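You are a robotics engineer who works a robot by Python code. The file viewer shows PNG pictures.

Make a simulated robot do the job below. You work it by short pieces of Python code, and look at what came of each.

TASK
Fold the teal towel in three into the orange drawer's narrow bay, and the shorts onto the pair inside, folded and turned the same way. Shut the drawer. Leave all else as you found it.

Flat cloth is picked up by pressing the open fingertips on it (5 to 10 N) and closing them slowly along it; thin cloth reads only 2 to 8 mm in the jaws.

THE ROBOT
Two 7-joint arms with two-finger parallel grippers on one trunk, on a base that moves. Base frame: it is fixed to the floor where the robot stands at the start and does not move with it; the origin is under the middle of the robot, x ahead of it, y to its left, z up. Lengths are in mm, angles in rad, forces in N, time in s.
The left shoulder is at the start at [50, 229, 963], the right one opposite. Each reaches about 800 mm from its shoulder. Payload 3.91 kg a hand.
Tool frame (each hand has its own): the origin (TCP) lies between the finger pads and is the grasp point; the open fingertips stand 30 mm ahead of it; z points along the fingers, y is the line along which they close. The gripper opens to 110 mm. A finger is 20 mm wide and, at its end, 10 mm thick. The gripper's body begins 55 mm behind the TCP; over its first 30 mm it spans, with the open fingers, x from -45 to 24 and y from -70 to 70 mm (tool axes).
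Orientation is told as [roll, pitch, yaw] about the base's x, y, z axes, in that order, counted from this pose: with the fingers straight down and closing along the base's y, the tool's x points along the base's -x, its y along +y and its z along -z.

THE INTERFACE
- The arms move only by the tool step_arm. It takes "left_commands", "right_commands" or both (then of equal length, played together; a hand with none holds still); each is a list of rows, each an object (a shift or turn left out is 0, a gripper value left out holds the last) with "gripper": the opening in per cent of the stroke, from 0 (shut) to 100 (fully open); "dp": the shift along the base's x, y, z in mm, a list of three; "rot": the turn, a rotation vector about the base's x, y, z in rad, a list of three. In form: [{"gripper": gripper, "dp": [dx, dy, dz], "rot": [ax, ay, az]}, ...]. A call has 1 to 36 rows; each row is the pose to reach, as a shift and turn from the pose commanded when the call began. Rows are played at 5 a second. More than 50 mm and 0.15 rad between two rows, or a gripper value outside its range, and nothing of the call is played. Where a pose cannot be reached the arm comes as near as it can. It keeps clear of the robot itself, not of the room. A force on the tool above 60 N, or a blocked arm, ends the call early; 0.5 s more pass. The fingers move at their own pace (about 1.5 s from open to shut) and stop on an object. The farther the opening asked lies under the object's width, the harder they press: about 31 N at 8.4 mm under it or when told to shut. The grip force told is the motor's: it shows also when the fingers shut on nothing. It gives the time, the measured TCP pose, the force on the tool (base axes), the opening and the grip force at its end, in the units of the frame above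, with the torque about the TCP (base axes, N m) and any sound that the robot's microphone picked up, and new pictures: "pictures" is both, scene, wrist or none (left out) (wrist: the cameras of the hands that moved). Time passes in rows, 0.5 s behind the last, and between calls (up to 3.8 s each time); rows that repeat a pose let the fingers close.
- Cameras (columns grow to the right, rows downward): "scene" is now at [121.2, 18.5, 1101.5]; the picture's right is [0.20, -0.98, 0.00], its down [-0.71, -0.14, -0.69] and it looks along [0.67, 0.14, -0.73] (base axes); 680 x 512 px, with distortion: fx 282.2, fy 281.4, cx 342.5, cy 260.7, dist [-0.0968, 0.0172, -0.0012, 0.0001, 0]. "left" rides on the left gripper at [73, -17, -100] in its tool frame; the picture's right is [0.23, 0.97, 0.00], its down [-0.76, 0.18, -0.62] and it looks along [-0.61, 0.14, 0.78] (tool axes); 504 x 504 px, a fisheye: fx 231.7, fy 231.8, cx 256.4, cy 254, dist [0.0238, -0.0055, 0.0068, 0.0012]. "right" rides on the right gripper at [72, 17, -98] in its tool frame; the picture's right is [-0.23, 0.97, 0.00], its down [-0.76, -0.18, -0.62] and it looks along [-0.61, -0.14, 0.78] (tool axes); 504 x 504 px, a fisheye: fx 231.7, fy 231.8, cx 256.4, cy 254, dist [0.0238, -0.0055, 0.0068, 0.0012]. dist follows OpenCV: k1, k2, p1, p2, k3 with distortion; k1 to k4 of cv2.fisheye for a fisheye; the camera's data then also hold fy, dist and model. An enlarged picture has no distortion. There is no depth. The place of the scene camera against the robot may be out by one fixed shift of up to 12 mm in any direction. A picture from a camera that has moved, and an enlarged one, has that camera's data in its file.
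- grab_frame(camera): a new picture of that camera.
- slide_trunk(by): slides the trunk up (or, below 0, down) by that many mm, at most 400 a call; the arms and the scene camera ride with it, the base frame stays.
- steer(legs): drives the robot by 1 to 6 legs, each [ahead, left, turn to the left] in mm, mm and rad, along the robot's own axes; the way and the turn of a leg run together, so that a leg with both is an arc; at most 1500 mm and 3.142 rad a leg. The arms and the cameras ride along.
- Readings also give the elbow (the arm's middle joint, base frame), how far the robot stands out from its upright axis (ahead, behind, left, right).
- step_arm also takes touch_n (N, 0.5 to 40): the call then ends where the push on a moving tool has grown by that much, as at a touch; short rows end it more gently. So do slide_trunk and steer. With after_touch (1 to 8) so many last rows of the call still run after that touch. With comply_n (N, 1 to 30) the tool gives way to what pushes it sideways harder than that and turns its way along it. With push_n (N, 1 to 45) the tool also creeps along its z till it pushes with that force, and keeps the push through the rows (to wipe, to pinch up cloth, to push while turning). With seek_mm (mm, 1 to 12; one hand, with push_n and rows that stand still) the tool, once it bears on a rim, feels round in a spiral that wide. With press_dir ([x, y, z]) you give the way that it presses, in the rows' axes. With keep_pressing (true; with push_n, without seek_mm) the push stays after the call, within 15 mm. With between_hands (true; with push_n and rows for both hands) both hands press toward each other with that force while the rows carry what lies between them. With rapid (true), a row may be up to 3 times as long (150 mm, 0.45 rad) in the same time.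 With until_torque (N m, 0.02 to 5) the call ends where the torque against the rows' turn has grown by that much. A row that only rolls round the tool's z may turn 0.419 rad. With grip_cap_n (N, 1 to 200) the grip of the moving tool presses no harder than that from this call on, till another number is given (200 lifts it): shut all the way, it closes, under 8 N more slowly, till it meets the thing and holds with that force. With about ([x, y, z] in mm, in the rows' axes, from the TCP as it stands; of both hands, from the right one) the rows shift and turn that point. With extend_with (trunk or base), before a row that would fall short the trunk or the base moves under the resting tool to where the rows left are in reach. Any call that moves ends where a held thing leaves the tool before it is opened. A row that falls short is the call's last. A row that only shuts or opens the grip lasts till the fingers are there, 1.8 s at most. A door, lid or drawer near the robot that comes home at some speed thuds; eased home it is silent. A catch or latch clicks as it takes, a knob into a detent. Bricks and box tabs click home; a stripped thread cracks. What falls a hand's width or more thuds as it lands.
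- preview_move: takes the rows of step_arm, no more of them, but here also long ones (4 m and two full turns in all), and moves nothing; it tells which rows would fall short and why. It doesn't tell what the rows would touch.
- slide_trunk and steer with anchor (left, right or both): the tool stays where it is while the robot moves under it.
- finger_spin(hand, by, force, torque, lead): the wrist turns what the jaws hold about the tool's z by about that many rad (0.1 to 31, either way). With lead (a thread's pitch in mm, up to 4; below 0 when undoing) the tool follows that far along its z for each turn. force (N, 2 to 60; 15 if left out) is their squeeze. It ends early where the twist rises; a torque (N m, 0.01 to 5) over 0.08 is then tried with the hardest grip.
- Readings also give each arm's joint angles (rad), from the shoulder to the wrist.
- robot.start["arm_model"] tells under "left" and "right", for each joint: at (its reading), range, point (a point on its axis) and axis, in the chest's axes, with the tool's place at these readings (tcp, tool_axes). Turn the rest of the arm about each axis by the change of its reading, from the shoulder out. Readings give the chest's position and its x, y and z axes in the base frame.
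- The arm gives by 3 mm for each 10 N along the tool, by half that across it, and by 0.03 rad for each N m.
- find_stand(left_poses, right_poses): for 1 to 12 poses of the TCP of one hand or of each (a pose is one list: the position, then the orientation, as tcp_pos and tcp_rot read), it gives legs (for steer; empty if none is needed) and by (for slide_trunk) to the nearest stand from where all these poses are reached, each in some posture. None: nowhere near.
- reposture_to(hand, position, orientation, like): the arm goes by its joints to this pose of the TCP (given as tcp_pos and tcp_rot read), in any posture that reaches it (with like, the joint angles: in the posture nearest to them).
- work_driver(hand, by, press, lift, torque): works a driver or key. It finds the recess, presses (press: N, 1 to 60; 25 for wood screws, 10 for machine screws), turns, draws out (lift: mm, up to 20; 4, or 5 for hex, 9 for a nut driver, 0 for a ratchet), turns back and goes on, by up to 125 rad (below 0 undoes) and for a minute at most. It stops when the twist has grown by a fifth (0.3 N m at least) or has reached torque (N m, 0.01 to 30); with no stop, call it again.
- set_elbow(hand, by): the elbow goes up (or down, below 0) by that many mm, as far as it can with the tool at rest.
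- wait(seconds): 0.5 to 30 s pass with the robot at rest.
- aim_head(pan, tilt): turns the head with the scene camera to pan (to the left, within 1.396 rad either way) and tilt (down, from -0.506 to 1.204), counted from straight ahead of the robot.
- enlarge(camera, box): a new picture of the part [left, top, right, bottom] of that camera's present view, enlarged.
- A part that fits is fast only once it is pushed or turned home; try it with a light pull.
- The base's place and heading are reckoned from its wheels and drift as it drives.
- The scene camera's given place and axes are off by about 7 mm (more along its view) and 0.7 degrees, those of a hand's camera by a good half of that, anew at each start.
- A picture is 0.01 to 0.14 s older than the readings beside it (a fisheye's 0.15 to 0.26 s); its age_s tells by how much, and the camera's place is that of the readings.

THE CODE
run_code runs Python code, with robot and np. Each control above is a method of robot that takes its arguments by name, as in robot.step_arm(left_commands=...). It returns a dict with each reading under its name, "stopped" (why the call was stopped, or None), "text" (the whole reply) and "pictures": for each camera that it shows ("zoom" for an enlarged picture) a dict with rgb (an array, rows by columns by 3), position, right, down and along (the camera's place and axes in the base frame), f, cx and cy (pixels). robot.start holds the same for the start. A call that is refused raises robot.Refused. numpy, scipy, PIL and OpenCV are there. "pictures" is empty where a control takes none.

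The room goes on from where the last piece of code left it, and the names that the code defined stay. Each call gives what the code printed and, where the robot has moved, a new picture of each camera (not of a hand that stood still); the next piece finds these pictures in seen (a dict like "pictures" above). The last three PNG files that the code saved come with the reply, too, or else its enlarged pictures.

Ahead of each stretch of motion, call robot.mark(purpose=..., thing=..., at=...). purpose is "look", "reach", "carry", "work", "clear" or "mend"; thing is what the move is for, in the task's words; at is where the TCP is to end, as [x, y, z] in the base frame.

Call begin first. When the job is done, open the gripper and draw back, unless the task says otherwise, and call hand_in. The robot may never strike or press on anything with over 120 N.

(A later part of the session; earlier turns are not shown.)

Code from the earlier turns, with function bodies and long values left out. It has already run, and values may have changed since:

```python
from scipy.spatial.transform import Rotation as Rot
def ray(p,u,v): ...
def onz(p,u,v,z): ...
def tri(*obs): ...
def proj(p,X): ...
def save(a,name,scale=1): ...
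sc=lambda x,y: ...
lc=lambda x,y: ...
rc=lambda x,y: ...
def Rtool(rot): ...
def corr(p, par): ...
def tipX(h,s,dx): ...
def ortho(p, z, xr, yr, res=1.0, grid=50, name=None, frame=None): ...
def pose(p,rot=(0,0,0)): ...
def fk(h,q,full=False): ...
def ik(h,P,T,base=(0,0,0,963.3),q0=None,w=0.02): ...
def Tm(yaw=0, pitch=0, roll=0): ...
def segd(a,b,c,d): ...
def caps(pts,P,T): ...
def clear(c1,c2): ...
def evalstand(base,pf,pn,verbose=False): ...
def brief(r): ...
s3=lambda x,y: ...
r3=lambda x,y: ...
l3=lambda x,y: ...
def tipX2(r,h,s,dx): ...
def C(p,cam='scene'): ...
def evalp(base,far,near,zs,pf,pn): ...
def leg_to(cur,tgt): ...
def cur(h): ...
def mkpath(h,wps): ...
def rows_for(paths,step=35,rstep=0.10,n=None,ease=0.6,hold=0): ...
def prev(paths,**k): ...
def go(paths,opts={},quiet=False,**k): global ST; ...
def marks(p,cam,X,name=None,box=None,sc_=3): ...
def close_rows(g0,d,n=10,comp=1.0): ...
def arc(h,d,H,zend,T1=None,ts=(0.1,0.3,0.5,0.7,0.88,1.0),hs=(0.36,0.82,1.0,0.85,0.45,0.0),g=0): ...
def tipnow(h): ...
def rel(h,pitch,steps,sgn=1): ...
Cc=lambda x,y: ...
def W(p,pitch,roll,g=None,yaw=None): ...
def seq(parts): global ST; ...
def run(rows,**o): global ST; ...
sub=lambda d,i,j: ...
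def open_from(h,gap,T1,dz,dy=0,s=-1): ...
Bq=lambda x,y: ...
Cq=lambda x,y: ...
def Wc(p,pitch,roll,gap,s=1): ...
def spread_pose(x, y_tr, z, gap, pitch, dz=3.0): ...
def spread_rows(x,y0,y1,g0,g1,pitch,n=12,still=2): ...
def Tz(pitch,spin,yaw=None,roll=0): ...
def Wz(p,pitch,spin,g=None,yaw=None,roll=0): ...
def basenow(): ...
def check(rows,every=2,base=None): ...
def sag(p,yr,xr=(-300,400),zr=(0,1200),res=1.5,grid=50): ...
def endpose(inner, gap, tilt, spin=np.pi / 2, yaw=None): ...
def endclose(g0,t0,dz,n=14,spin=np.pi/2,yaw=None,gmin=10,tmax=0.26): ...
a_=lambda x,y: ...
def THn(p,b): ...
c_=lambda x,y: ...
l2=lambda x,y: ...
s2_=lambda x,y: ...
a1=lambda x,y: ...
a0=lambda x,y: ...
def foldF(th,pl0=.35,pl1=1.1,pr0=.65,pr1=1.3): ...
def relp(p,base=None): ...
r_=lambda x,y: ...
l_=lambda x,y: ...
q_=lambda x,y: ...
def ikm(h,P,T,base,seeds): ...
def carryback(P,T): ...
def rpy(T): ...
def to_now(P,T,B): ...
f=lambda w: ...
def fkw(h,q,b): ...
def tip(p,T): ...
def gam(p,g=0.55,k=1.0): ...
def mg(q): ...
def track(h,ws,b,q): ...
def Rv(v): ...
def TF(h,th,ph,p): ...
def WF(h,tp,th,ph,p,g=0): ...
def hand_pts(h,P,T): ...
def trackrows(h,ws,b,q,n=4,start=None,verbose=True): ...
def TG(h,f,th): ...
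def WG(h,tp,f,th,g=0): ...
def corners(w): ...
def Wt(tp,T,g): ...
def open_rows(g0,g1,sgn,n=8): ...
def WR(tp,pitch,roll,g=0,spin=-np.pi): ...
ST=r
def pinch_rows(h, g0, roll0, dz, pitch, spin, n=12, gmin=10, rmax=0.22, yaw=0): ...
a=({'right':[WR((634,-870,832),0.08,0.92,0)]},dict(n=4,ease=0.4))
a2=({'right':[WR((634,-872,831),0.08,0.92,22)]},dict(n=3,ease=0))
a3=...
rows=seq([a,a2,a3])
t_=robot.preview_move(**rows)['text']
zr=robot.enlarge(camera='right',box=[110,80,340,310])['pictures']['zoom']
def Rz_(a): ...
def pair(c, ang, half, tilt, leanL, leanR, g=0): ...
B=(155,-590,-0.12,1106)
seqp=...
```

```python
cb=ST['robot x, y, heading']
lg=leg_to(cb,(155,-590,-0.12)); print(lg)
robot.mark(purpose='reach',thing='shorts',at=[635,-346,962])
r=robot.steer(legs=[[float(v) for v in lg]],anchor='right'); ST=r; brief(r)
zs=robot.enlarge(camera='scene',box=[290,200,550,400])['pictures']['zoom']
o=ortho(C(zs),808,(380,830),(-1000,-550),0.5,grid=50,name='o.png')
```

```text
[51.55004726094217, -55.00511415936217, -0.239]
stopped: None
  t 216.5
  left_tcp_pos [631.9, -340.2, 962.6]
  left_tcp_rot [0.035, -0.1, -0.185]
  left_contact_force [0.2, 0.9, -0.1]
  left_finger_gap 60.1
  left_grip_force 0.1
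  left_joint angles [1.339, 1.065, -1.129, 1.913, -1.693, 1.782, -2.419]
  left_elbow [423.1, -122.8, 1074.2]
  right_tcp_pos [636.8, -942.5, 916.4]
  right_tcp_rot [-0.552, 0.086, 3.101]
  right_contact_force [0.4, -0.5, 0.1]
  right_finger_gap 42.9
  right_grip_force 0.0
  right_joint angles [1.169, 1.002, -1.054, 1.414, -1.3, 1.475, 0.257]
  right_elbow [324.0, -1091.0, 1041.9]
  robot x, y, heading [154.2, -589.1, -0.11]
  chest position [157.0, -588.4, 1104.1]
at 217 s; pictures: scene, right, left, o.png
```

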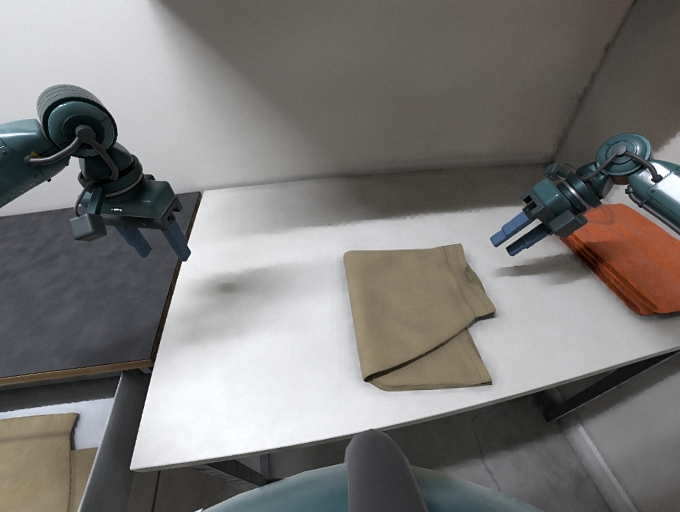

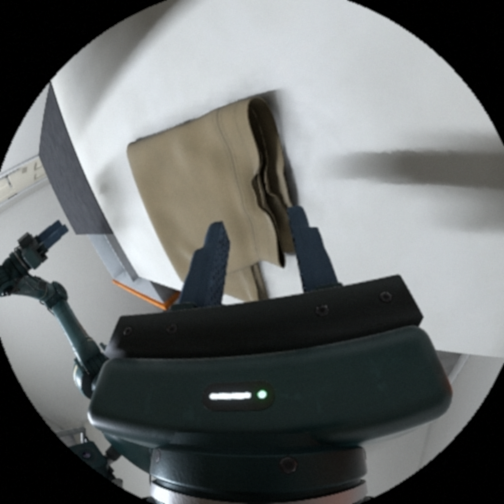

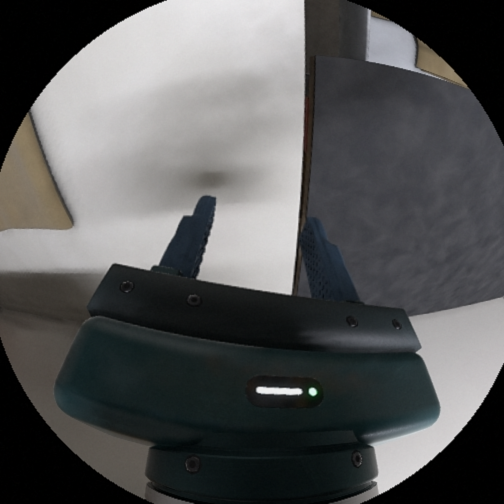

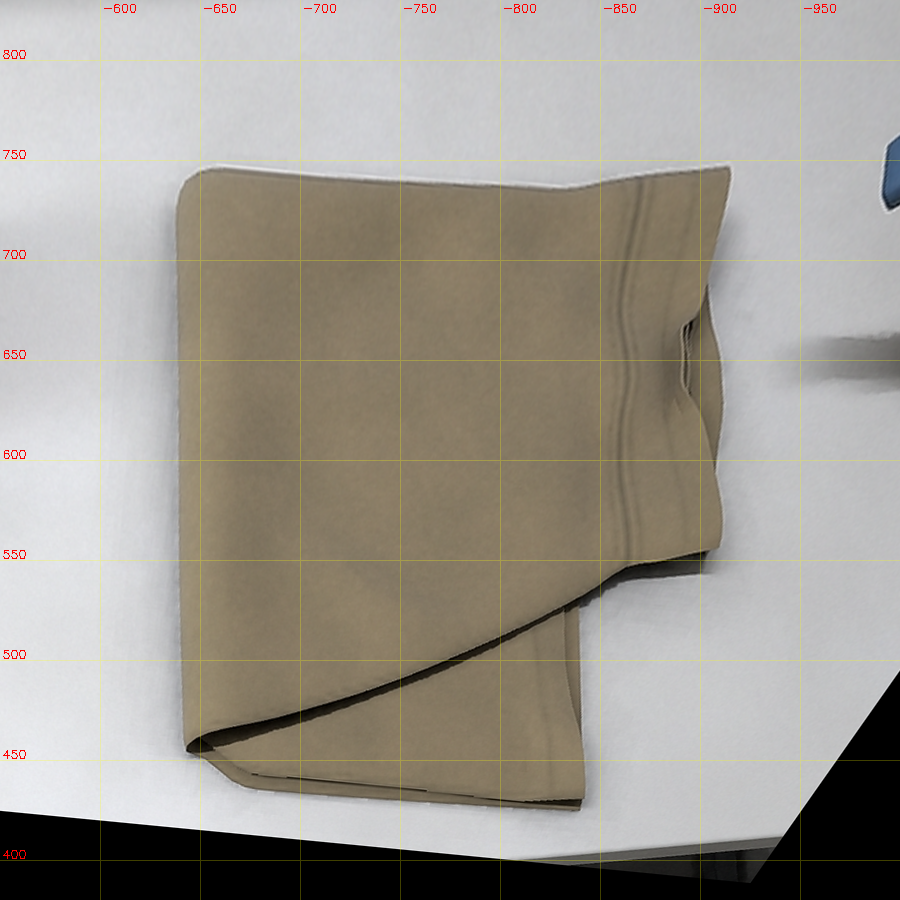

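```python
g=57
La=[Wz((675,-500,925),0.05,0,g,yaw=-0.08,roll=-0.06),Wz((694,-630,892),0.0,0,g,yaw=0,roll=-0.14),Wz((696,-667,855),0.0,0,g,yaw=0,roll=-0.17)]
Ra=[WR((560,-830,905),0.2,0.25,g),WR((511,-705,890),0.26,-0.08,g),WR((505,-667,855),0.27,-0.17,g)]
rows=rows_for({'left':La,'right':Ra},n=14,ease=0.5)
t_=robot.preview_move(**rows)['text']; print(t_); check(rows,3)
if 'every row' in t_:
    robot.mark(purpose='reach',thing='shorts',at=[497,-662,840])
    r=run(rows,pictures='both')
    zr=robot.enlarge(camera='right',box=[150,120,370,340])['pictures']['zoom']
    zl=robot.enlarge(camera='left',box=[150,120,370,340])['pictures']['zoom']
    o=ortho(gam(C(zr,'right'),0.7),810,(450,600),(-730,-590),0.2,grid=10,name='or.png')
    o=ortho(gam(C(zl,'left'),0.7),810,(610,760),(-730,-590),0.2,grid=10,name='ol.png')
```

```text
every row is in reach
0  l [ 637. -356.  963.] e=0.0 el=[ 434. -133. 1073.] r [ 628. -935.  920.] e=0.0 el=[  317. -1095.  1045.] clear 338
3  l [ 657. -427.  960.] e=0.0 el=[ 480. -183. 1067.] r [ 589. -892.  930.] e=0.0 el=[  300. -1104.  1053.] clear 338
6  l [ 677. -514.  953.] e=0.0 el=[ 518. -253. 1062.] r [ 547. -823.  933.] e=0.0 el=[  325. -1092.  1052.] clear 258
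9  l [ 691. -599.  933.] e=0.0 el=[ 536. -326. 1056.] r [ 511. -733.  925.] e=0.0 el=[  412. -1021.  1045.] clear 102
12  l [ 696. -652.  897.] e=0.0 el=[ 536. -371. 1041.] r [ 498. -673.  896.] e=0.0 el=[ 458. -944. 1033.] clear 28
13  l [ 696. -662.  885.] e=0.0 el=[ 535. -379. 1036.] r [ 497. -662.  884.] e=0.0 el=[ 463. -929. 1028.] clear 27
14 rows
stopped: None
  t 219.8
  left_tcp_pos [695.6, -662.1, 884.0]
  left_tcp_rot [-0.173, 0.0, -0.001]
  left_contact_force [0.4, 0.5, -0.4]
  left_finger_gap 62.9
  left_grip_force 0.0
  left_joint angles [1.332, 0.129, -1.26, 1.147, -1.822, 1.567, -2.073]
  left_elbow [534.9, -378.7, 1034.0]
  right_tcp_pos [497.3, -662.6, 883.8]
  right_tcp_rot [0.175, 0.265, -3.098]
  right_contact_force [0.4, -0.4, 0.2]
  right_finger_gap 60.8
  right_grip_force 0.0
  right_joint angles [1.499, 0.314, -1.641, 2.14, -1.922, 1.733, 1.684]
  right_elbow [472.1, -931.1, 1079.0]
  robot x, y, heading [154.3, -589.2, -0.111]
  chest position [156.9, -588.5, 1101.5]
  > left joints allow a turn about the tool's z of: [0.873, -5.411]
  > right joints allow a turn about the tool's z of: [1.396, -4.712]
at 220 s; pictures: scene, right, left, or.png, ol.png
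```

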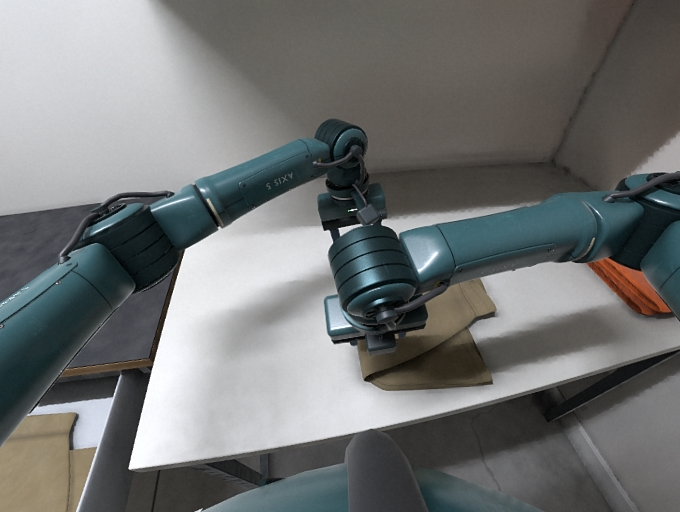

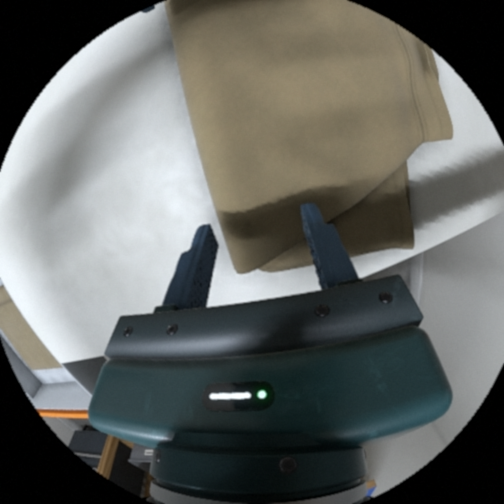

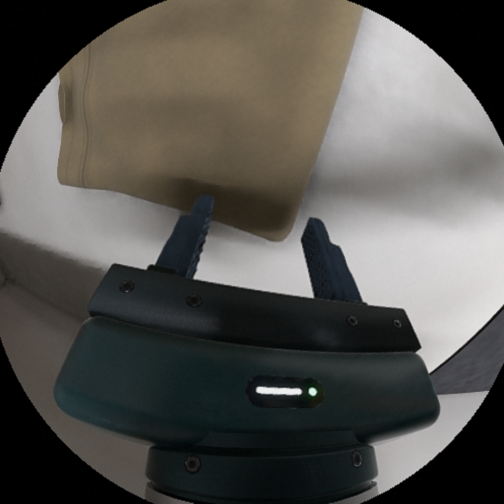

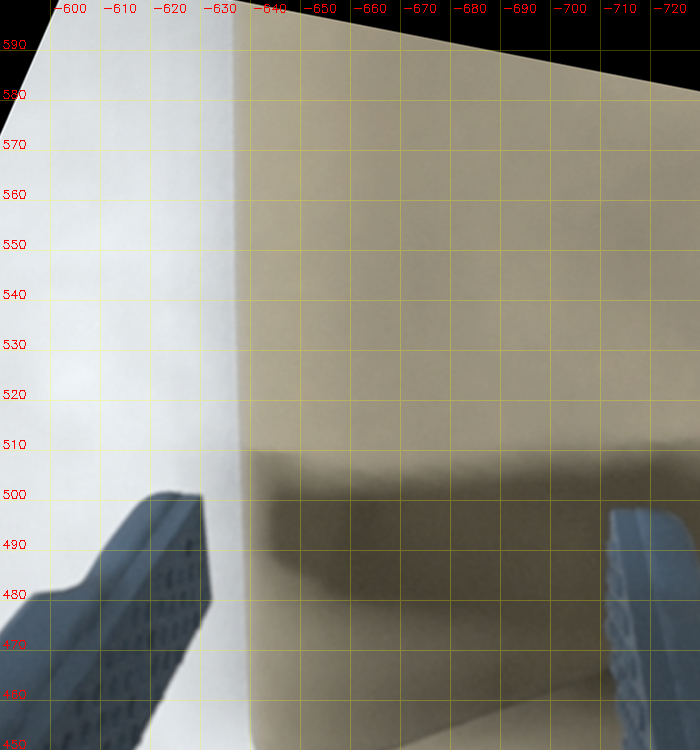

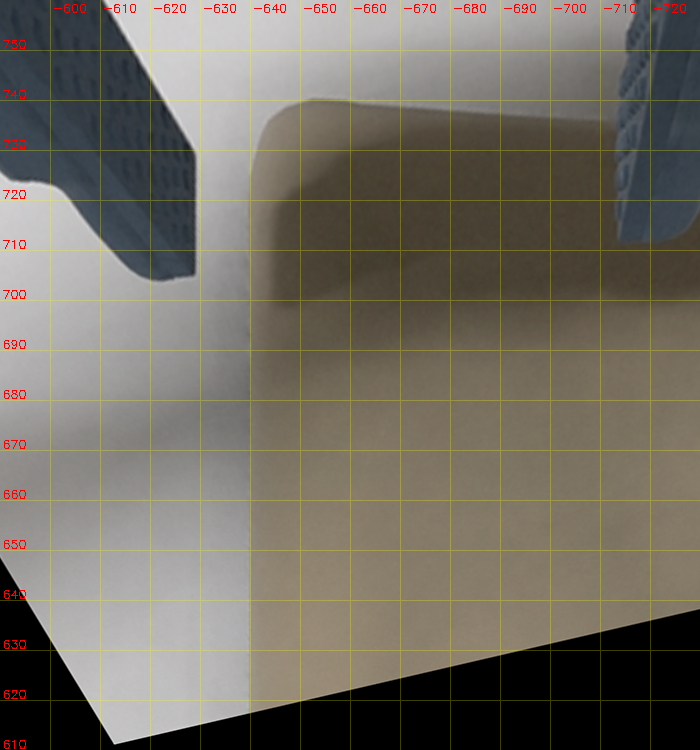

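```python
L1=Wz((696,-664.5,815),0.0,0,57,yaw=0,roll=-0.155); R1=WR((505,-662.5,815),0.27,-0.155,57)
r=go({'left':[L1],'right':[R1]},{},n=5)
robot.mark(purpose='work',thing='shorts',at=[497,-680,840])
hold=[{'dp':[0,0,0]} for _ in range(5)]
r=run({'left_commands':hold,'right_commands':hold},push_n=7,press_dir=[0,0,-1],pictures='wrist'); print(tipnow('left'),tipnow('right'),r['left_ft_torque'],r['right_ft_torque'])
zr=robot.enlarge(camera='right',box=[170,150,350,330])['pictures']['zoom']
zl=robot.enlarge(camera='left',box=[170,150,350,330])['pictures']['zoom']
save(gam(zr,0.7)['rgb'],'zr.png',1.5); save(gam(zl,0.7)['rgb'],'zl.png',1.5)
```

```text
5 rows
stopped: None
  t 221.1
  left_tcp_pos [696.2, -660.3, 844.9]
  left_tcp_rot [-0.155, -0.002, -0.002]
  left_contact_force [0.2, 0.6, -0.2]
  left_finger_gap 62.9
  left_grip_force 0.0
  left_joint angles [1.281, 0.124, -1.302, 1.117, -1.855, 1.508, -2.093]
  left_elbow [531.0, -380.1, 1018.0]
  right_tcp_pos [497.2, -657.4, 842.8]
  right_tcp_rot [0.166, 0.264, -3.1]
  right_contact_force [0.4, -0.4, 0.4]
  right_finger_gap 60.8
  right_grip_force 0.1
  right_joint angles [1.426, 0.298, -1.717, 2.103, -2.03, 1.676, 1.695]
  right_elbow [471.0, -926.0, 1054.9]
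  robot x, y, heading [154.3, -589.2, -0.111]
  chest position [157.0, -588.5, 1101.5]
  > left joints allow a turn about the tool's z of: [0.873, -5.411]
  > right joints allow a turn about the tool's z of: [1.571, -4.887]
5 rows
stopped: None
  t 222.3
  left_tcp_pos [696.1, -660.1, 839.8]
  left_tcp_rot [-0.152, -0.003, -0.002]
  left_contact_force [0.3, 1.2, 7.4]
  left_finger_gap 62.9
  left_grip_force 0.0
  left_joint angles [1.274, 0.12, -1.309, 1.107, -1.861, 1.499, -2.098]
  left_elbow [530.0, -380.9, 1016.0]
  right_tcp_pos [497.1, -658.4, 838.3]
  right_tcp_rot [0.157, 0.272, -3.102]
  right_contact_force [0.4, -4.2, 8.1]
  right_finger_gap 62.9
  right_grip_force 0.1
  right_joint angles [1.415, 0.305, -1.726, 2.107, -2.054, 1.662, 1.696]
  right_elbow [469.1, -928.1, 1051.8]
  robot x, y, heading [154.3, -589.2, -0.111]
  chest position [156.0, -588.9, 1101.7]
  > left_mean force: [0.33, 0.91, 3.22]
  > right_mean force: [0.23, -1.18, 3.81]
  > left joints allow a turn about the tool's z of: [0.873, -5.411]
  > right joints allow a turn about the tool's z of: [1.571, -4.887]
[ 696.18  -664.643  810.146] [ 505.24  -662.772  809.758] [0.17, 0.12, 0.02] [0.13, 0.07, 0.05]
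at 222 s; pictures: scene, right, left, zr.png, zl.png
```

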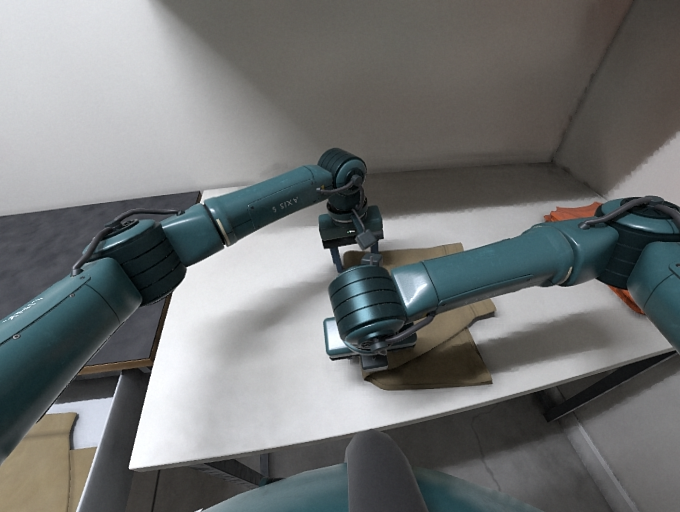

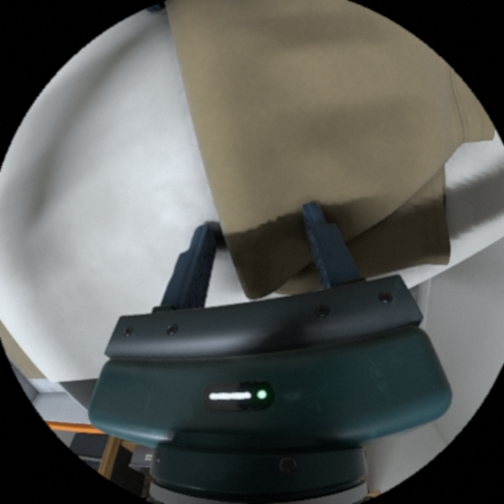

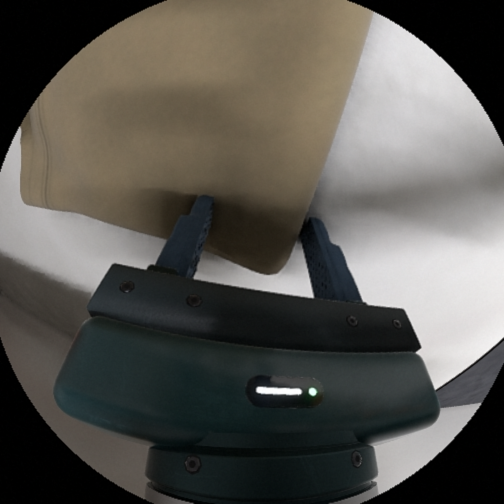

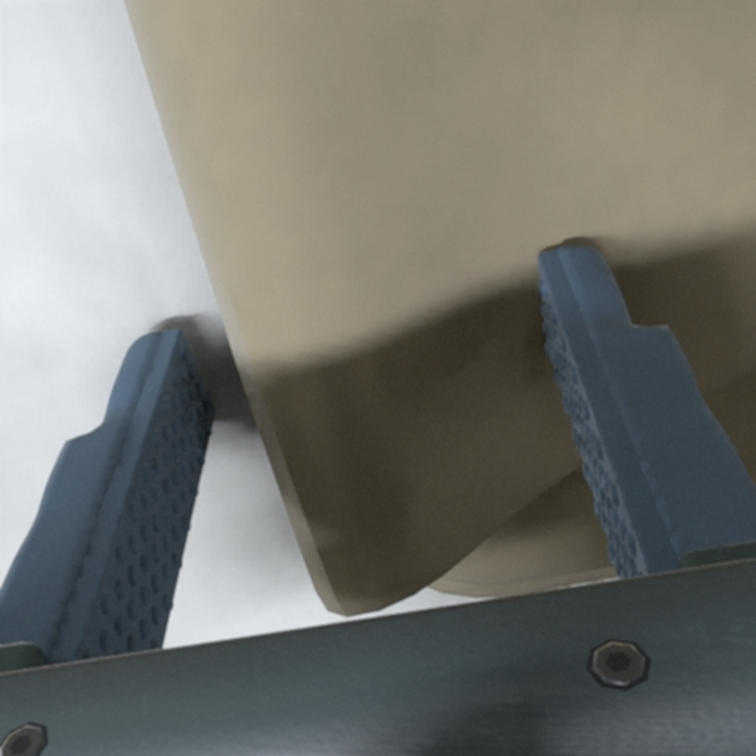

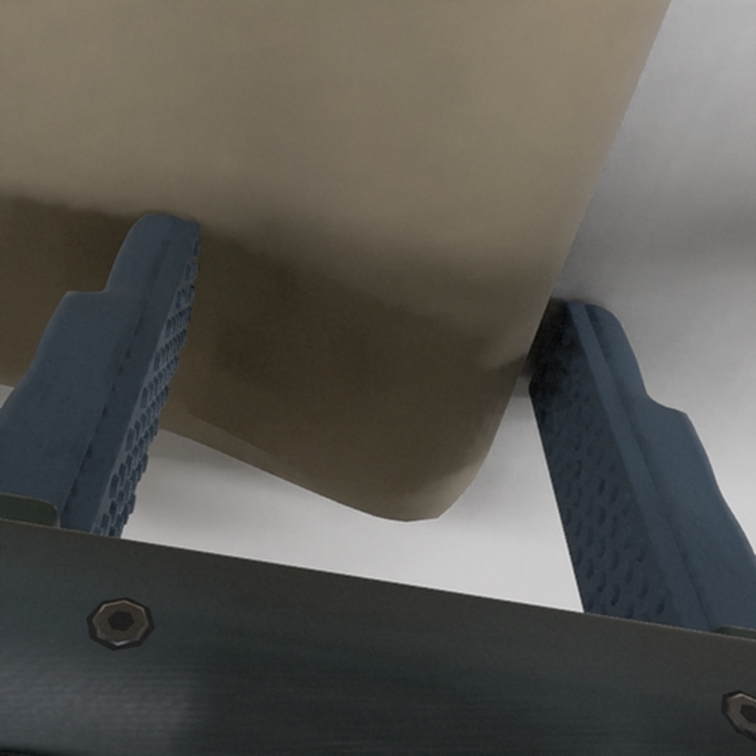

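```python
pl_=pinch_rows('left',63,-0.155,9.0,0.0,0,n=13,gmin=20,rmax=0.28)[:-1]
pr_=pinch_rows('right',63,-0.155,8.8,0.27,-np.pi,n=13,gmin=20,rmax=0.28)[:-1]
for x in pr_[::2]: print(x['gripper'],np.round(x['dp'],1),np.round(x['rot'],3))
r=run({'left_commands':pl_,'right_commands':pr_},push_n=6,press_dir=[0,0,-1],grip_cap_n=18,pictures='both'); print(tipnow('left'),tipnow('right'),r['left_ft_torque'],r['right_ft_torque'])
zr=robot.enlarge(camera='right',box=[170,150,350,330])['pictures']['zoom']
zl=robot.enlarge(camera='left',box=[170,150,350,330])['pictures']['zoom']
zs=robot.enlarge(camera='scene',box=[330,320,450,410])['pictures']['zoom']
save(gam(zr,0.7)['rgb'],'zr.png',1.5); save(gam(zl,0.7)['rgb'],'zl.png',1.5); save(gam(zs,0.7)['rgb'],'zs.png',1.5)
```

```text
52.9 [ 0.  -2.8 -0.9] [0.018 0.    0.   ]
44.1 [ 0. -7. -1.] [-0.007  0.     0.   ]
35.2 [  0.  -10.9  -1. ] [-0.042  0.     0.   ]
26.4 [  0.  -14.3  -1.2] [-0.096  0.     0.   ]
17.6 [  0.  -18.   -2.1] [-0.125  0.    -0.   ]
8.8 [  0.  -18.   -2.1] [-0.125  0.    -0.   ]
0.0 [  0.  -18.   -2.1] [-0.125  0.    -0.   ]
13 rows
stopped: None
  t 225.8
  left_tcp_pos [695.8, -678.2, 841.2]
  left_tcp_rot [-0.281, 0.002, 0.0]
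  left_contact_force [-0.5, 1.9, 7.3]
  left_finger_gap 17.2
  left_grip_force 16.5
  left_joint angles [1.241, 0.127, -1.265, 1.117, -1.833, 1.414, -2.117]
  left_elbow [527.3, -378.1, 1006.9]
  right_tcp_pos [496.6, -674.4, 838.0]
  right_tcp_rot [0.291, 0.267, -3.056]
  right_contact_force [0.5, 1.1, 7.8]
  right_finger_gap 12.2
  right_grip_force 16.2
  right_joint angles [1.44, 0.279, -1.765, 2.091, -2.032, 1.751, 1.679]
  right_elbow [473.1, -920.1, 1058.0]
  robot x, y, heading [154.3, -589.2, -0.111]
  chest position [156.4, -588.4, 1101.5]
  > left_mean force: [-1.0, 2.27, 7.49]
  > right_mean force: [1.11, 1.33, 7.74]
  > left joints allow a turn about the tool's z of: [0.873, -5.411]
  > right joints allow a turn about the tool's z of: [1.396, -4.887]
[ 695.742 -686.519  812.377] [ 504.89  -682.328  810.28 ] [-0.19, 0.1, 0.03] [0.03, 0.06, 0.04]
at 226 s; pictures: scene, right, left, zr.png, zl.png, zs.png
```

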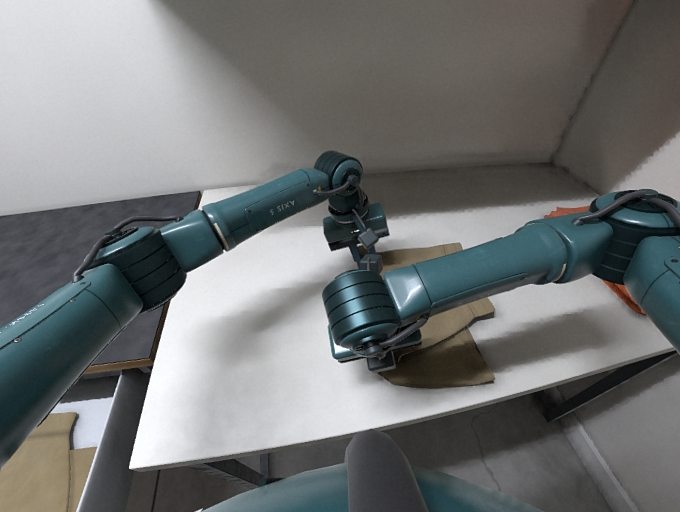

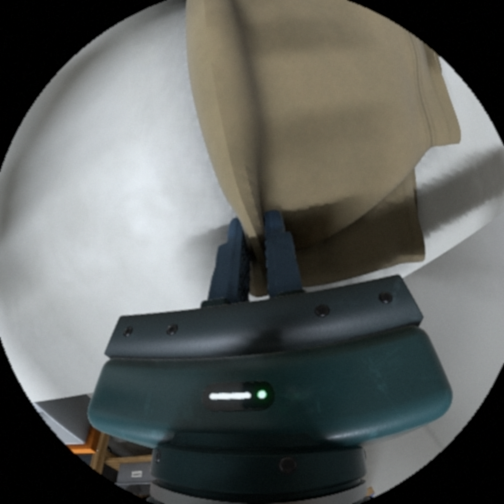

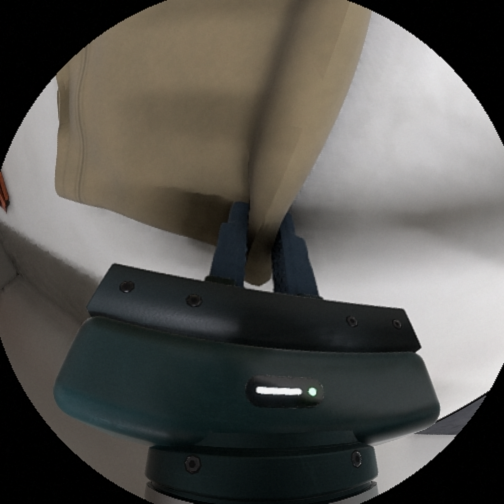

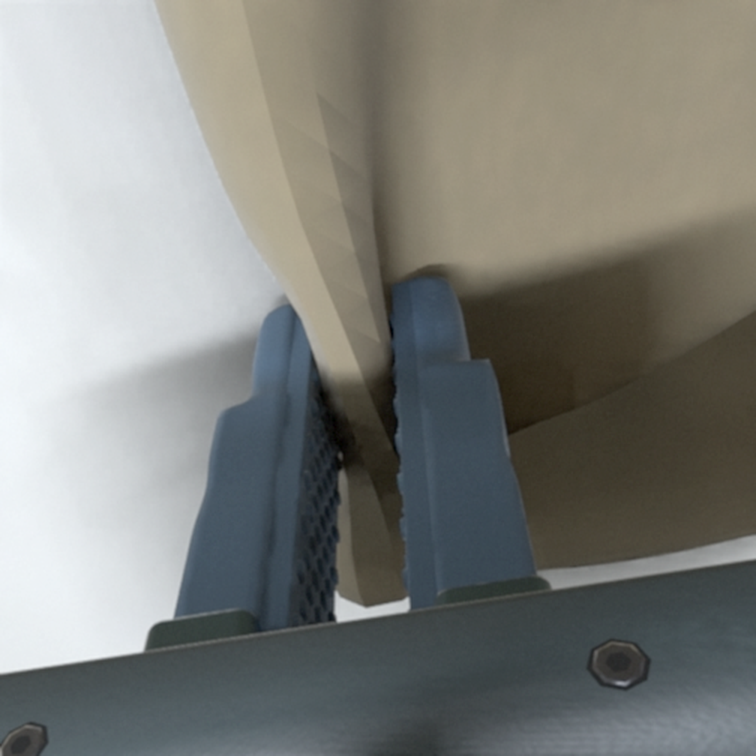

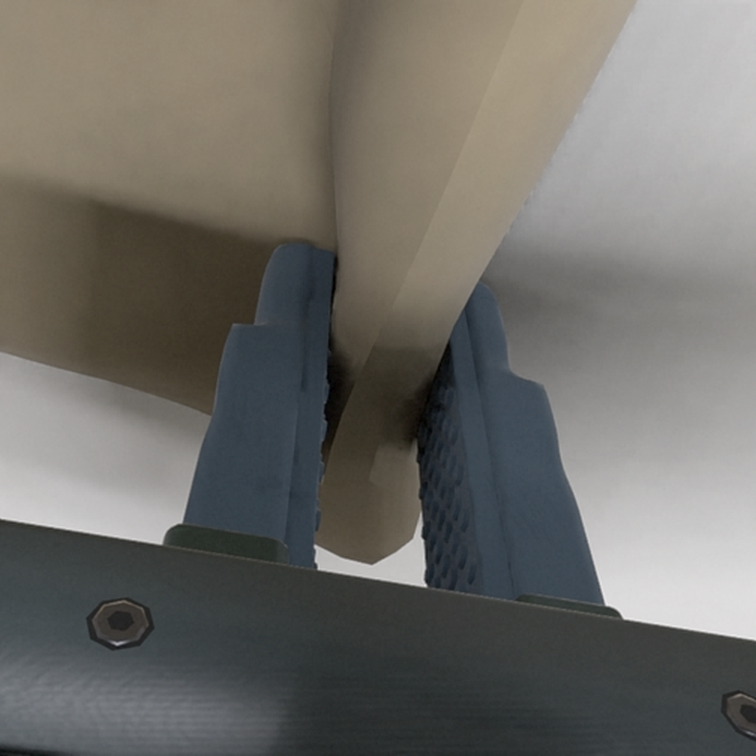

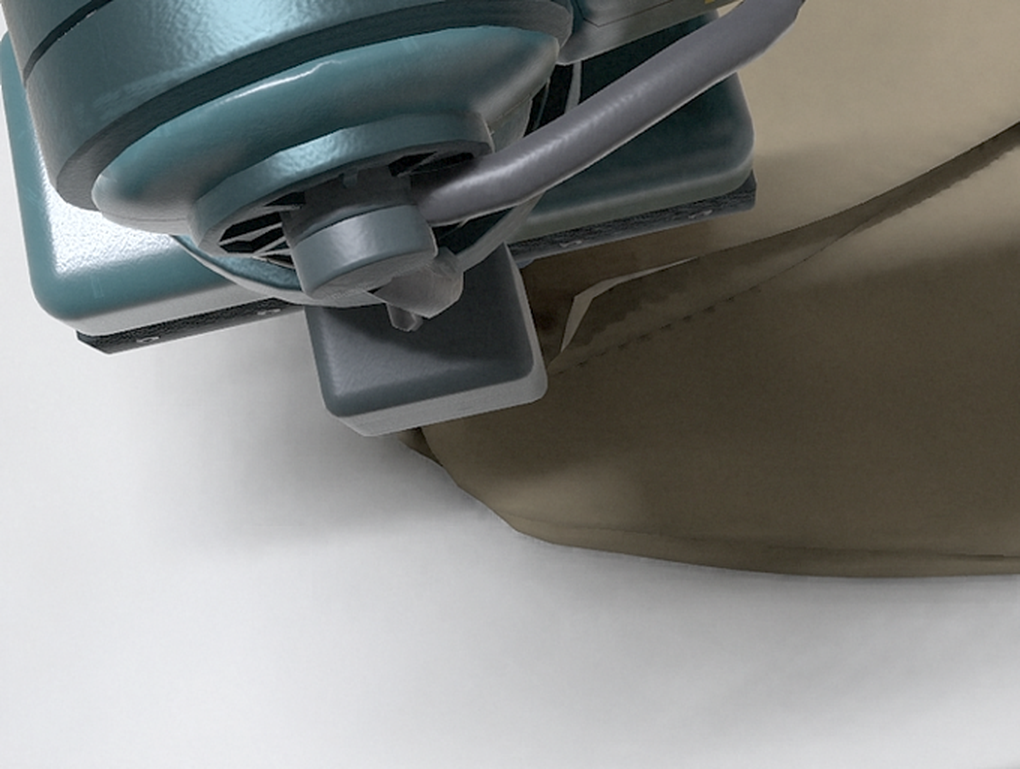

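```python
G={h:(tipnow(h).copy(),cur(h)[1].copy()) for h in ('left','right')}
Gc=(G['left'][0]+G['right'][0])/2
def held(c,ang,dtilt=0.0,g=0):
    # rigid move of both pinches; dtilt>0 points the fingers further along the cloth
    R_=Rz_(ang); out={}
    for h in G:
        tp=np.array(c,float)+R_@(G[h][0]-Gc); T=R_@Rv([-dtilt,0,0])@G[h][1]
        out[h]=(tip(tp,T),T,g)
    return out
def mk(lst): return {h:[x[h] for x in lst] for h in ('left','right')}
lst=[held((600,-695,850),0,0.05),held((597,-735,935),0.0,0.0),held((590,-755,1015),0.12,-0.08),held((580,-735,1048),0.65,-0.1),held((577,-685,1052),1.43,-0.08)]
rows=rows_for(mk(lst),n=27,ease=0.4)
t_=robot.preview_move(**rows)['text']; print(t_); check(rows,3)
rv=np.array([x.get('rot',[0,0,0]) for x in rows['right_commands']]); 
print(max((Rot.from_rotvec(rv[i+1])*Rot.from_rotvec(rv[i]).inv()).magnitude() for i in range(len(rv)-1)))
dl=np.array([x['dp'] for x in rows['left_commands']])+cur('left')[0]; dr=np.array([x['dp'] for x in rows['right_commands']])+cur('right')[0]
print(np.linalg.norm(dl-dr,axis=1).round(1))
```

```text
every row is in reach
0  l [ 696. -681.  857.] e=0.0 el=[ 529. -376. 1012.] r [ 497. -678.  854.] e=0.0 el=[ 473. -920. 1067.] clear 29
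3  l [ 695. -704.  914.] e=0.0 el=[ 535. -397. 1042.] r [ 496. -698.  910.] e=0.0 el=[ 467. -942. 1100.] clear 29
6  l [ 691. -732.  982.] e=0.0 el=[ 534. -437. 1089.] r [ 492. -732.  979.] e=0.0 el=[ 442. -986. 1134.] clear 29
9  l [ 683. -739. 1050.] e=0.0 el=[ 525. -463. 1136.] r [ 486. -763. 1046.] e=0.0 el=[  406. -1028.  1157.] clear 28
12  l [ 669. -710. 1071.] e=0.0 el=[ 533. -430. 1138.] r [ 489. -784. 1067.] e=0.0 el=[  379. -1055.  1152.] clear 24
15  l [ 652. -672. 1079.] e=0.0 el=[ 540. -391. 1132.] r [ 494. -792. 1076.] e=0.0 el=[  363. -1069.  1143.] clear 28
18  l [ 634. -644. 1081.] e=0.0 el=[ 541. -364. 1127.] r [ 505. -792. 1078.] e=0.0 el=[  359. -1074.  1134.] clear 26
21  l [ 615. -620. 1082.] e=0.0 el=[ 541. -344. 1123.] r [ 524. -791. 1079.] e=0.0 el=[  362. -1072.  1127.] clear 24
24  l [ 597. -600. 1082.] e=0.0 el=[ 538. -324. 1132.] r [ 543. -788. 1079.] e=0.0 el=[  370. -1067.  1121.] clear 25
26  l [ 587. -590. 1082.] e=0.0 el=[ 536. -314. 1137.] r [ 555. -787. 1079.] e=0.0 el=[  376. -1063.  1119.] clear 28
0.08643846045089733
[199.3 199.3 199.3 199.3 199.4 199.3 199.4 200.1 200.2 198.1 195.8 194.6
 195.1 196.9 198.8 199.2 198.4 197.2 195.9 194.8 194.  193.7 193.9 194.7
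 195.9 197.5 199.3]
at 230 s; pictures: scene
```

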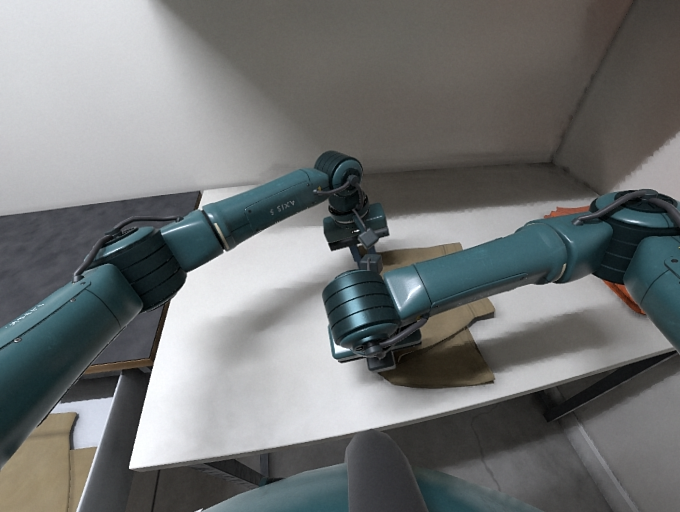

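```python
from scipy.interpolate import PchipInterpolator
def held_rows(keys,n,ease=0.4,g=0,wang=260):
    K=np.array(keys,float)   # rows: cx,cy,cz,ang,dtilt
    d=np.sqrt((np.diff(K[:,:3],axis=0)**2).sum(1)+(wang*np.diff(K[:,3]))**2+(100*np.diff(K[:,4]))**2)
    s=np.r_[0,np.cumsum(d)]/d.sum(); f=PchipInterpolator(s,K)
    out={'left_commands':[],'right_commands':[]}
    for i in range(1,n+1):
        u=i/n; u=(1-ease)*u+ease*(3*u*u-2*u**3); k=f(u); w=held(k[:3],k[3],k[4],g)
        for h in ('left','right'):
            P0,T0=cur(h)[:2]
            out[h+'_commands'].append({'gripper':g,'dp':[float(v) for v in w[h][0]-P0],'rot':[float(v) for v in Rot.from_matrix(w[h][1]@T0.T).as_rotvec()]})
    return out
keys=[(*Gc,0,0),(600,-695,850,0,0.05),(597,-735,935,0,0),(590,-755,1015,0.12,-0.08),(580,-735,1048,0.65,-0.1),(577,-685,1052,1.43,-0.08)]
rows=held_rows(keys,26)
t_=robot.preview_move(**rows)['text']; print(t_)
if 'every row' in t_:
    robot.mark(purpose='carry',thing='shorts',at=[555,-787,1079])
    r=run(rows,pictures='both')
    zs=robot.enlarge(camera='scene',box=[220,130,540,370])['pictures']['zoom']
    save(gam(zs,0.8)['rgb'],'zs.png',2)
```

```text
every row is in reach
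26 rows
stopped: None
  t 238.4
  left_tcp_pos [587.4, -590.1, 1077.8]
  left_tcp_rot [-0.197, 0.002, 1.433]
  left_contact_force [0.1, -0.2, -2.0]
  left_finger_gap 13.5
  left_grip_force 17.1
  left_joint angles [1.868, 0.403, -1.4, 1.765, -1.436, 1.751, -0.215]
  left_elbow [520.0, -294.1, 1193.1]
  right_tcp_pos [555.3, -787.5, 1076.2]
  right_tcp_rot [0.206, 0.267, -1.653]
  right_contact_force [0.5, 0.4, -0.8]
  right_finger_gap 8.6
  right_grip_force 16.7
  right_joint angles [1.785, 0.888, -1.307, 1.997, -1.339, 1.573, -0.405]
  right_elbow [360.0, -1071.0, 1153.1]
  robot x, y, heading [154.3, -589.2, -0.111]
  chest position [157.4, -588.5, 1103.6]
  > left joints allow a turn about the tool's z of: [2.793, -3.84]
  > right joints allow a turn about the tool's z of: [3.491, -2.618]
at 239 s; pictures: scene, right, left, zs.png
```

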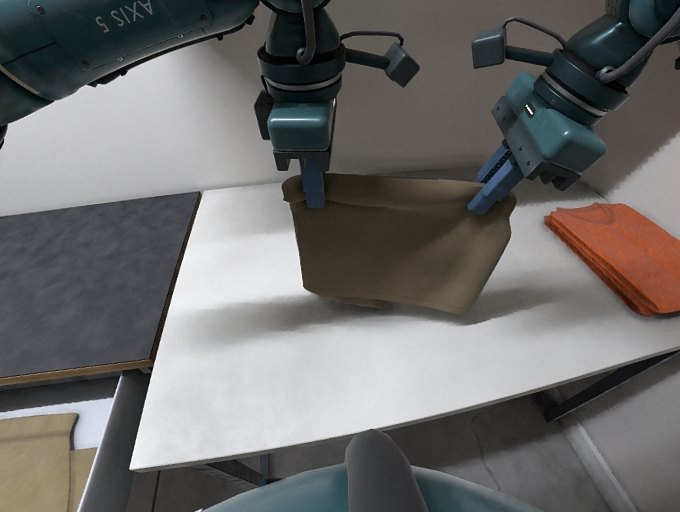

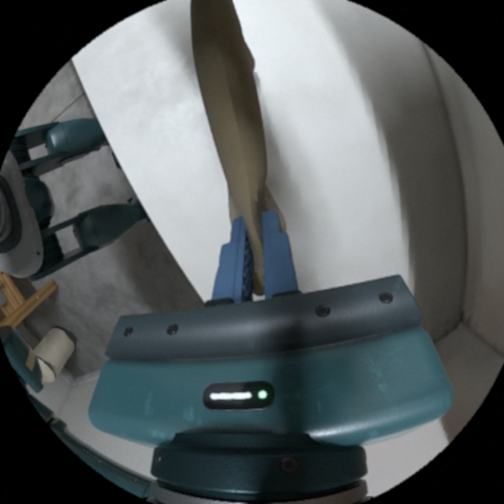

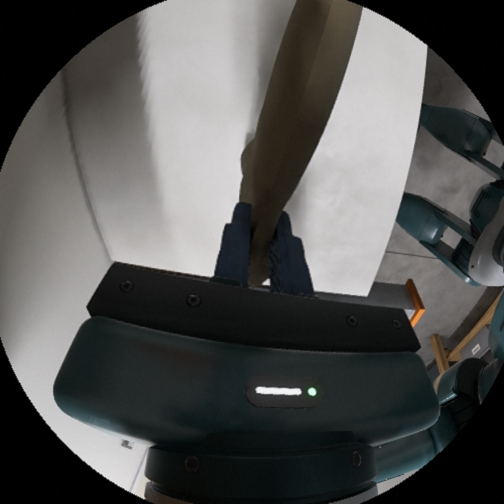

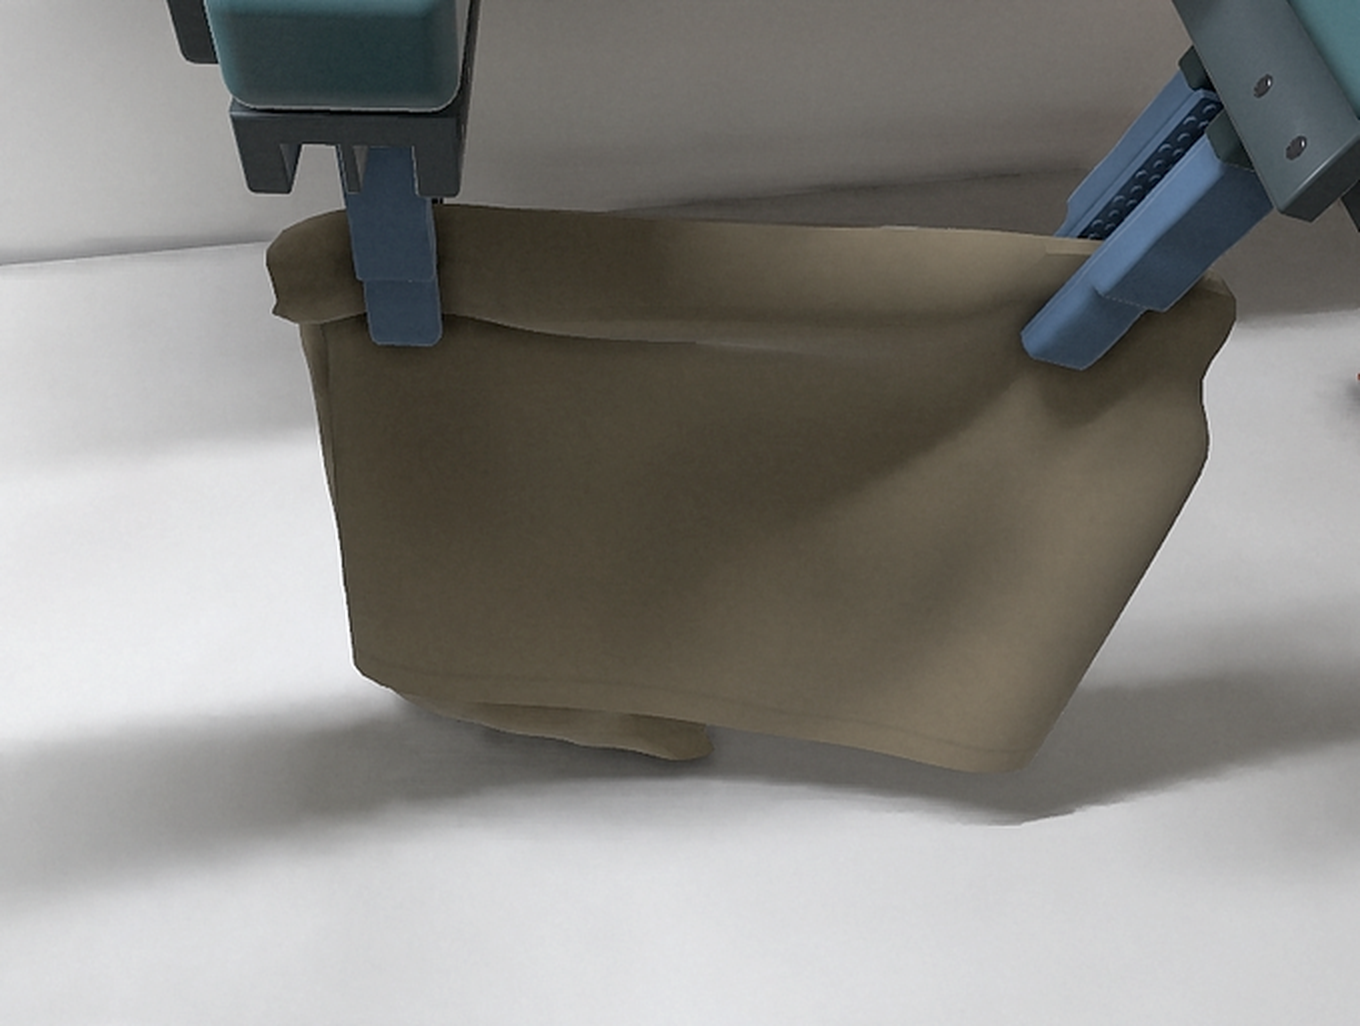

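```python
cb=ST['robot x, y, heading']
m=(-105,-480,0.02)
l1=leg_to(cb,m); l2=leg_to(m,(-130,-25,0.075)); print(l1,l2)
robot.mark(purpose='carry',thing='shorts',at=[300,-145,1076])
r=robot.steer(legs=[[float(v) for v in l1],[float(v) for v in l2]]); ST=r; brief(r)
```

```text
[-264.1873886660481, 97.36250759888001, 0.131] [-3.3678529348428112, 455.7312920887959, 0.05499999999999999]
stopped: None
  t 244.6
  left_tcp_pos [293.6, 55.9, 1077.2]
  left_tcp_rot [-0.195, 0.002, 1.613]
  left_contact_force [-0.1, -0.7, -1.9]
  left_finger_gap 13.5
  left_grip_force 16.7
  left_joint angles [1.866, 0.403, -1.4, 1.766, -1.438, 1.751, -0.218]
  left_elbow [173.9, 334.0, 1192.1]
  right_tcp_pos [297.3, -144.6, 1076.5]
  right_tcp_rot [0.206, 0.265, -1.471]
  right_contact_force [0.6, 1.0, -1.2]
  right_finger_gap 8.6
  right_grip_force 16.3
  right_joint angles [1.785, 0.89, -1.307, 1.998, -1.339, 1.573, -0.403]
  right_elbow [157.0, -458.8, 1152.9]
  robot x, y, heading [-127.8, -23.2, 0.071]
  chest position [-129.9, -21.1, 1103.6]
at 245 s; pictures: scene, right, left
```

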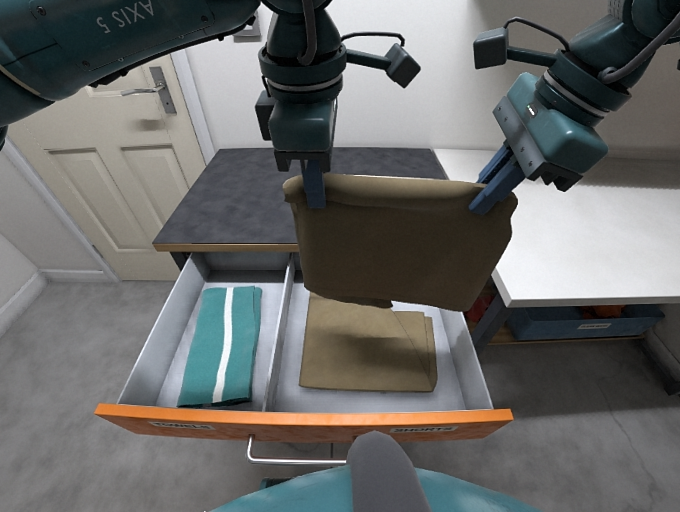

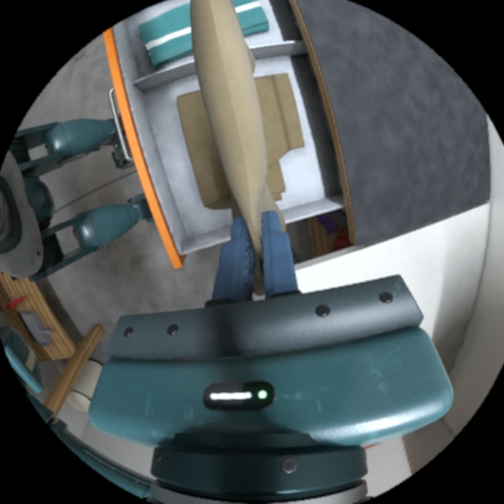

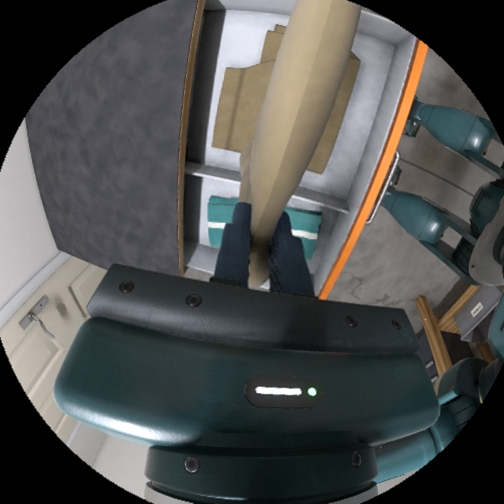

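```python
zs=robot.enlarge(camera='scene',box=[250,160,550,430])['pictures']['zoom']
zr=robot.enlarge(camera='right',box=[120,20,370,280])['pictures']['zoom']
zl=robot.enlarge(camera='left',box=[170,0,420,250])['pictures']['zoom']
save(gam(zs,0.8)['rgb'],'zs.png',2)
o1=ortho(C(zr,'right'),654,(120,580),(-280,220),0.6,grid=50,name='or.png')
o2=ortho(C(zl,'left'),654,(120,580),(-280,220),0.6,grid=50,name='ol.png')
print(zs['rgb'].shape)
```

```text
(513, 680, 3)
at 249 s; pictures: zs.png, or.png, ol.png
```

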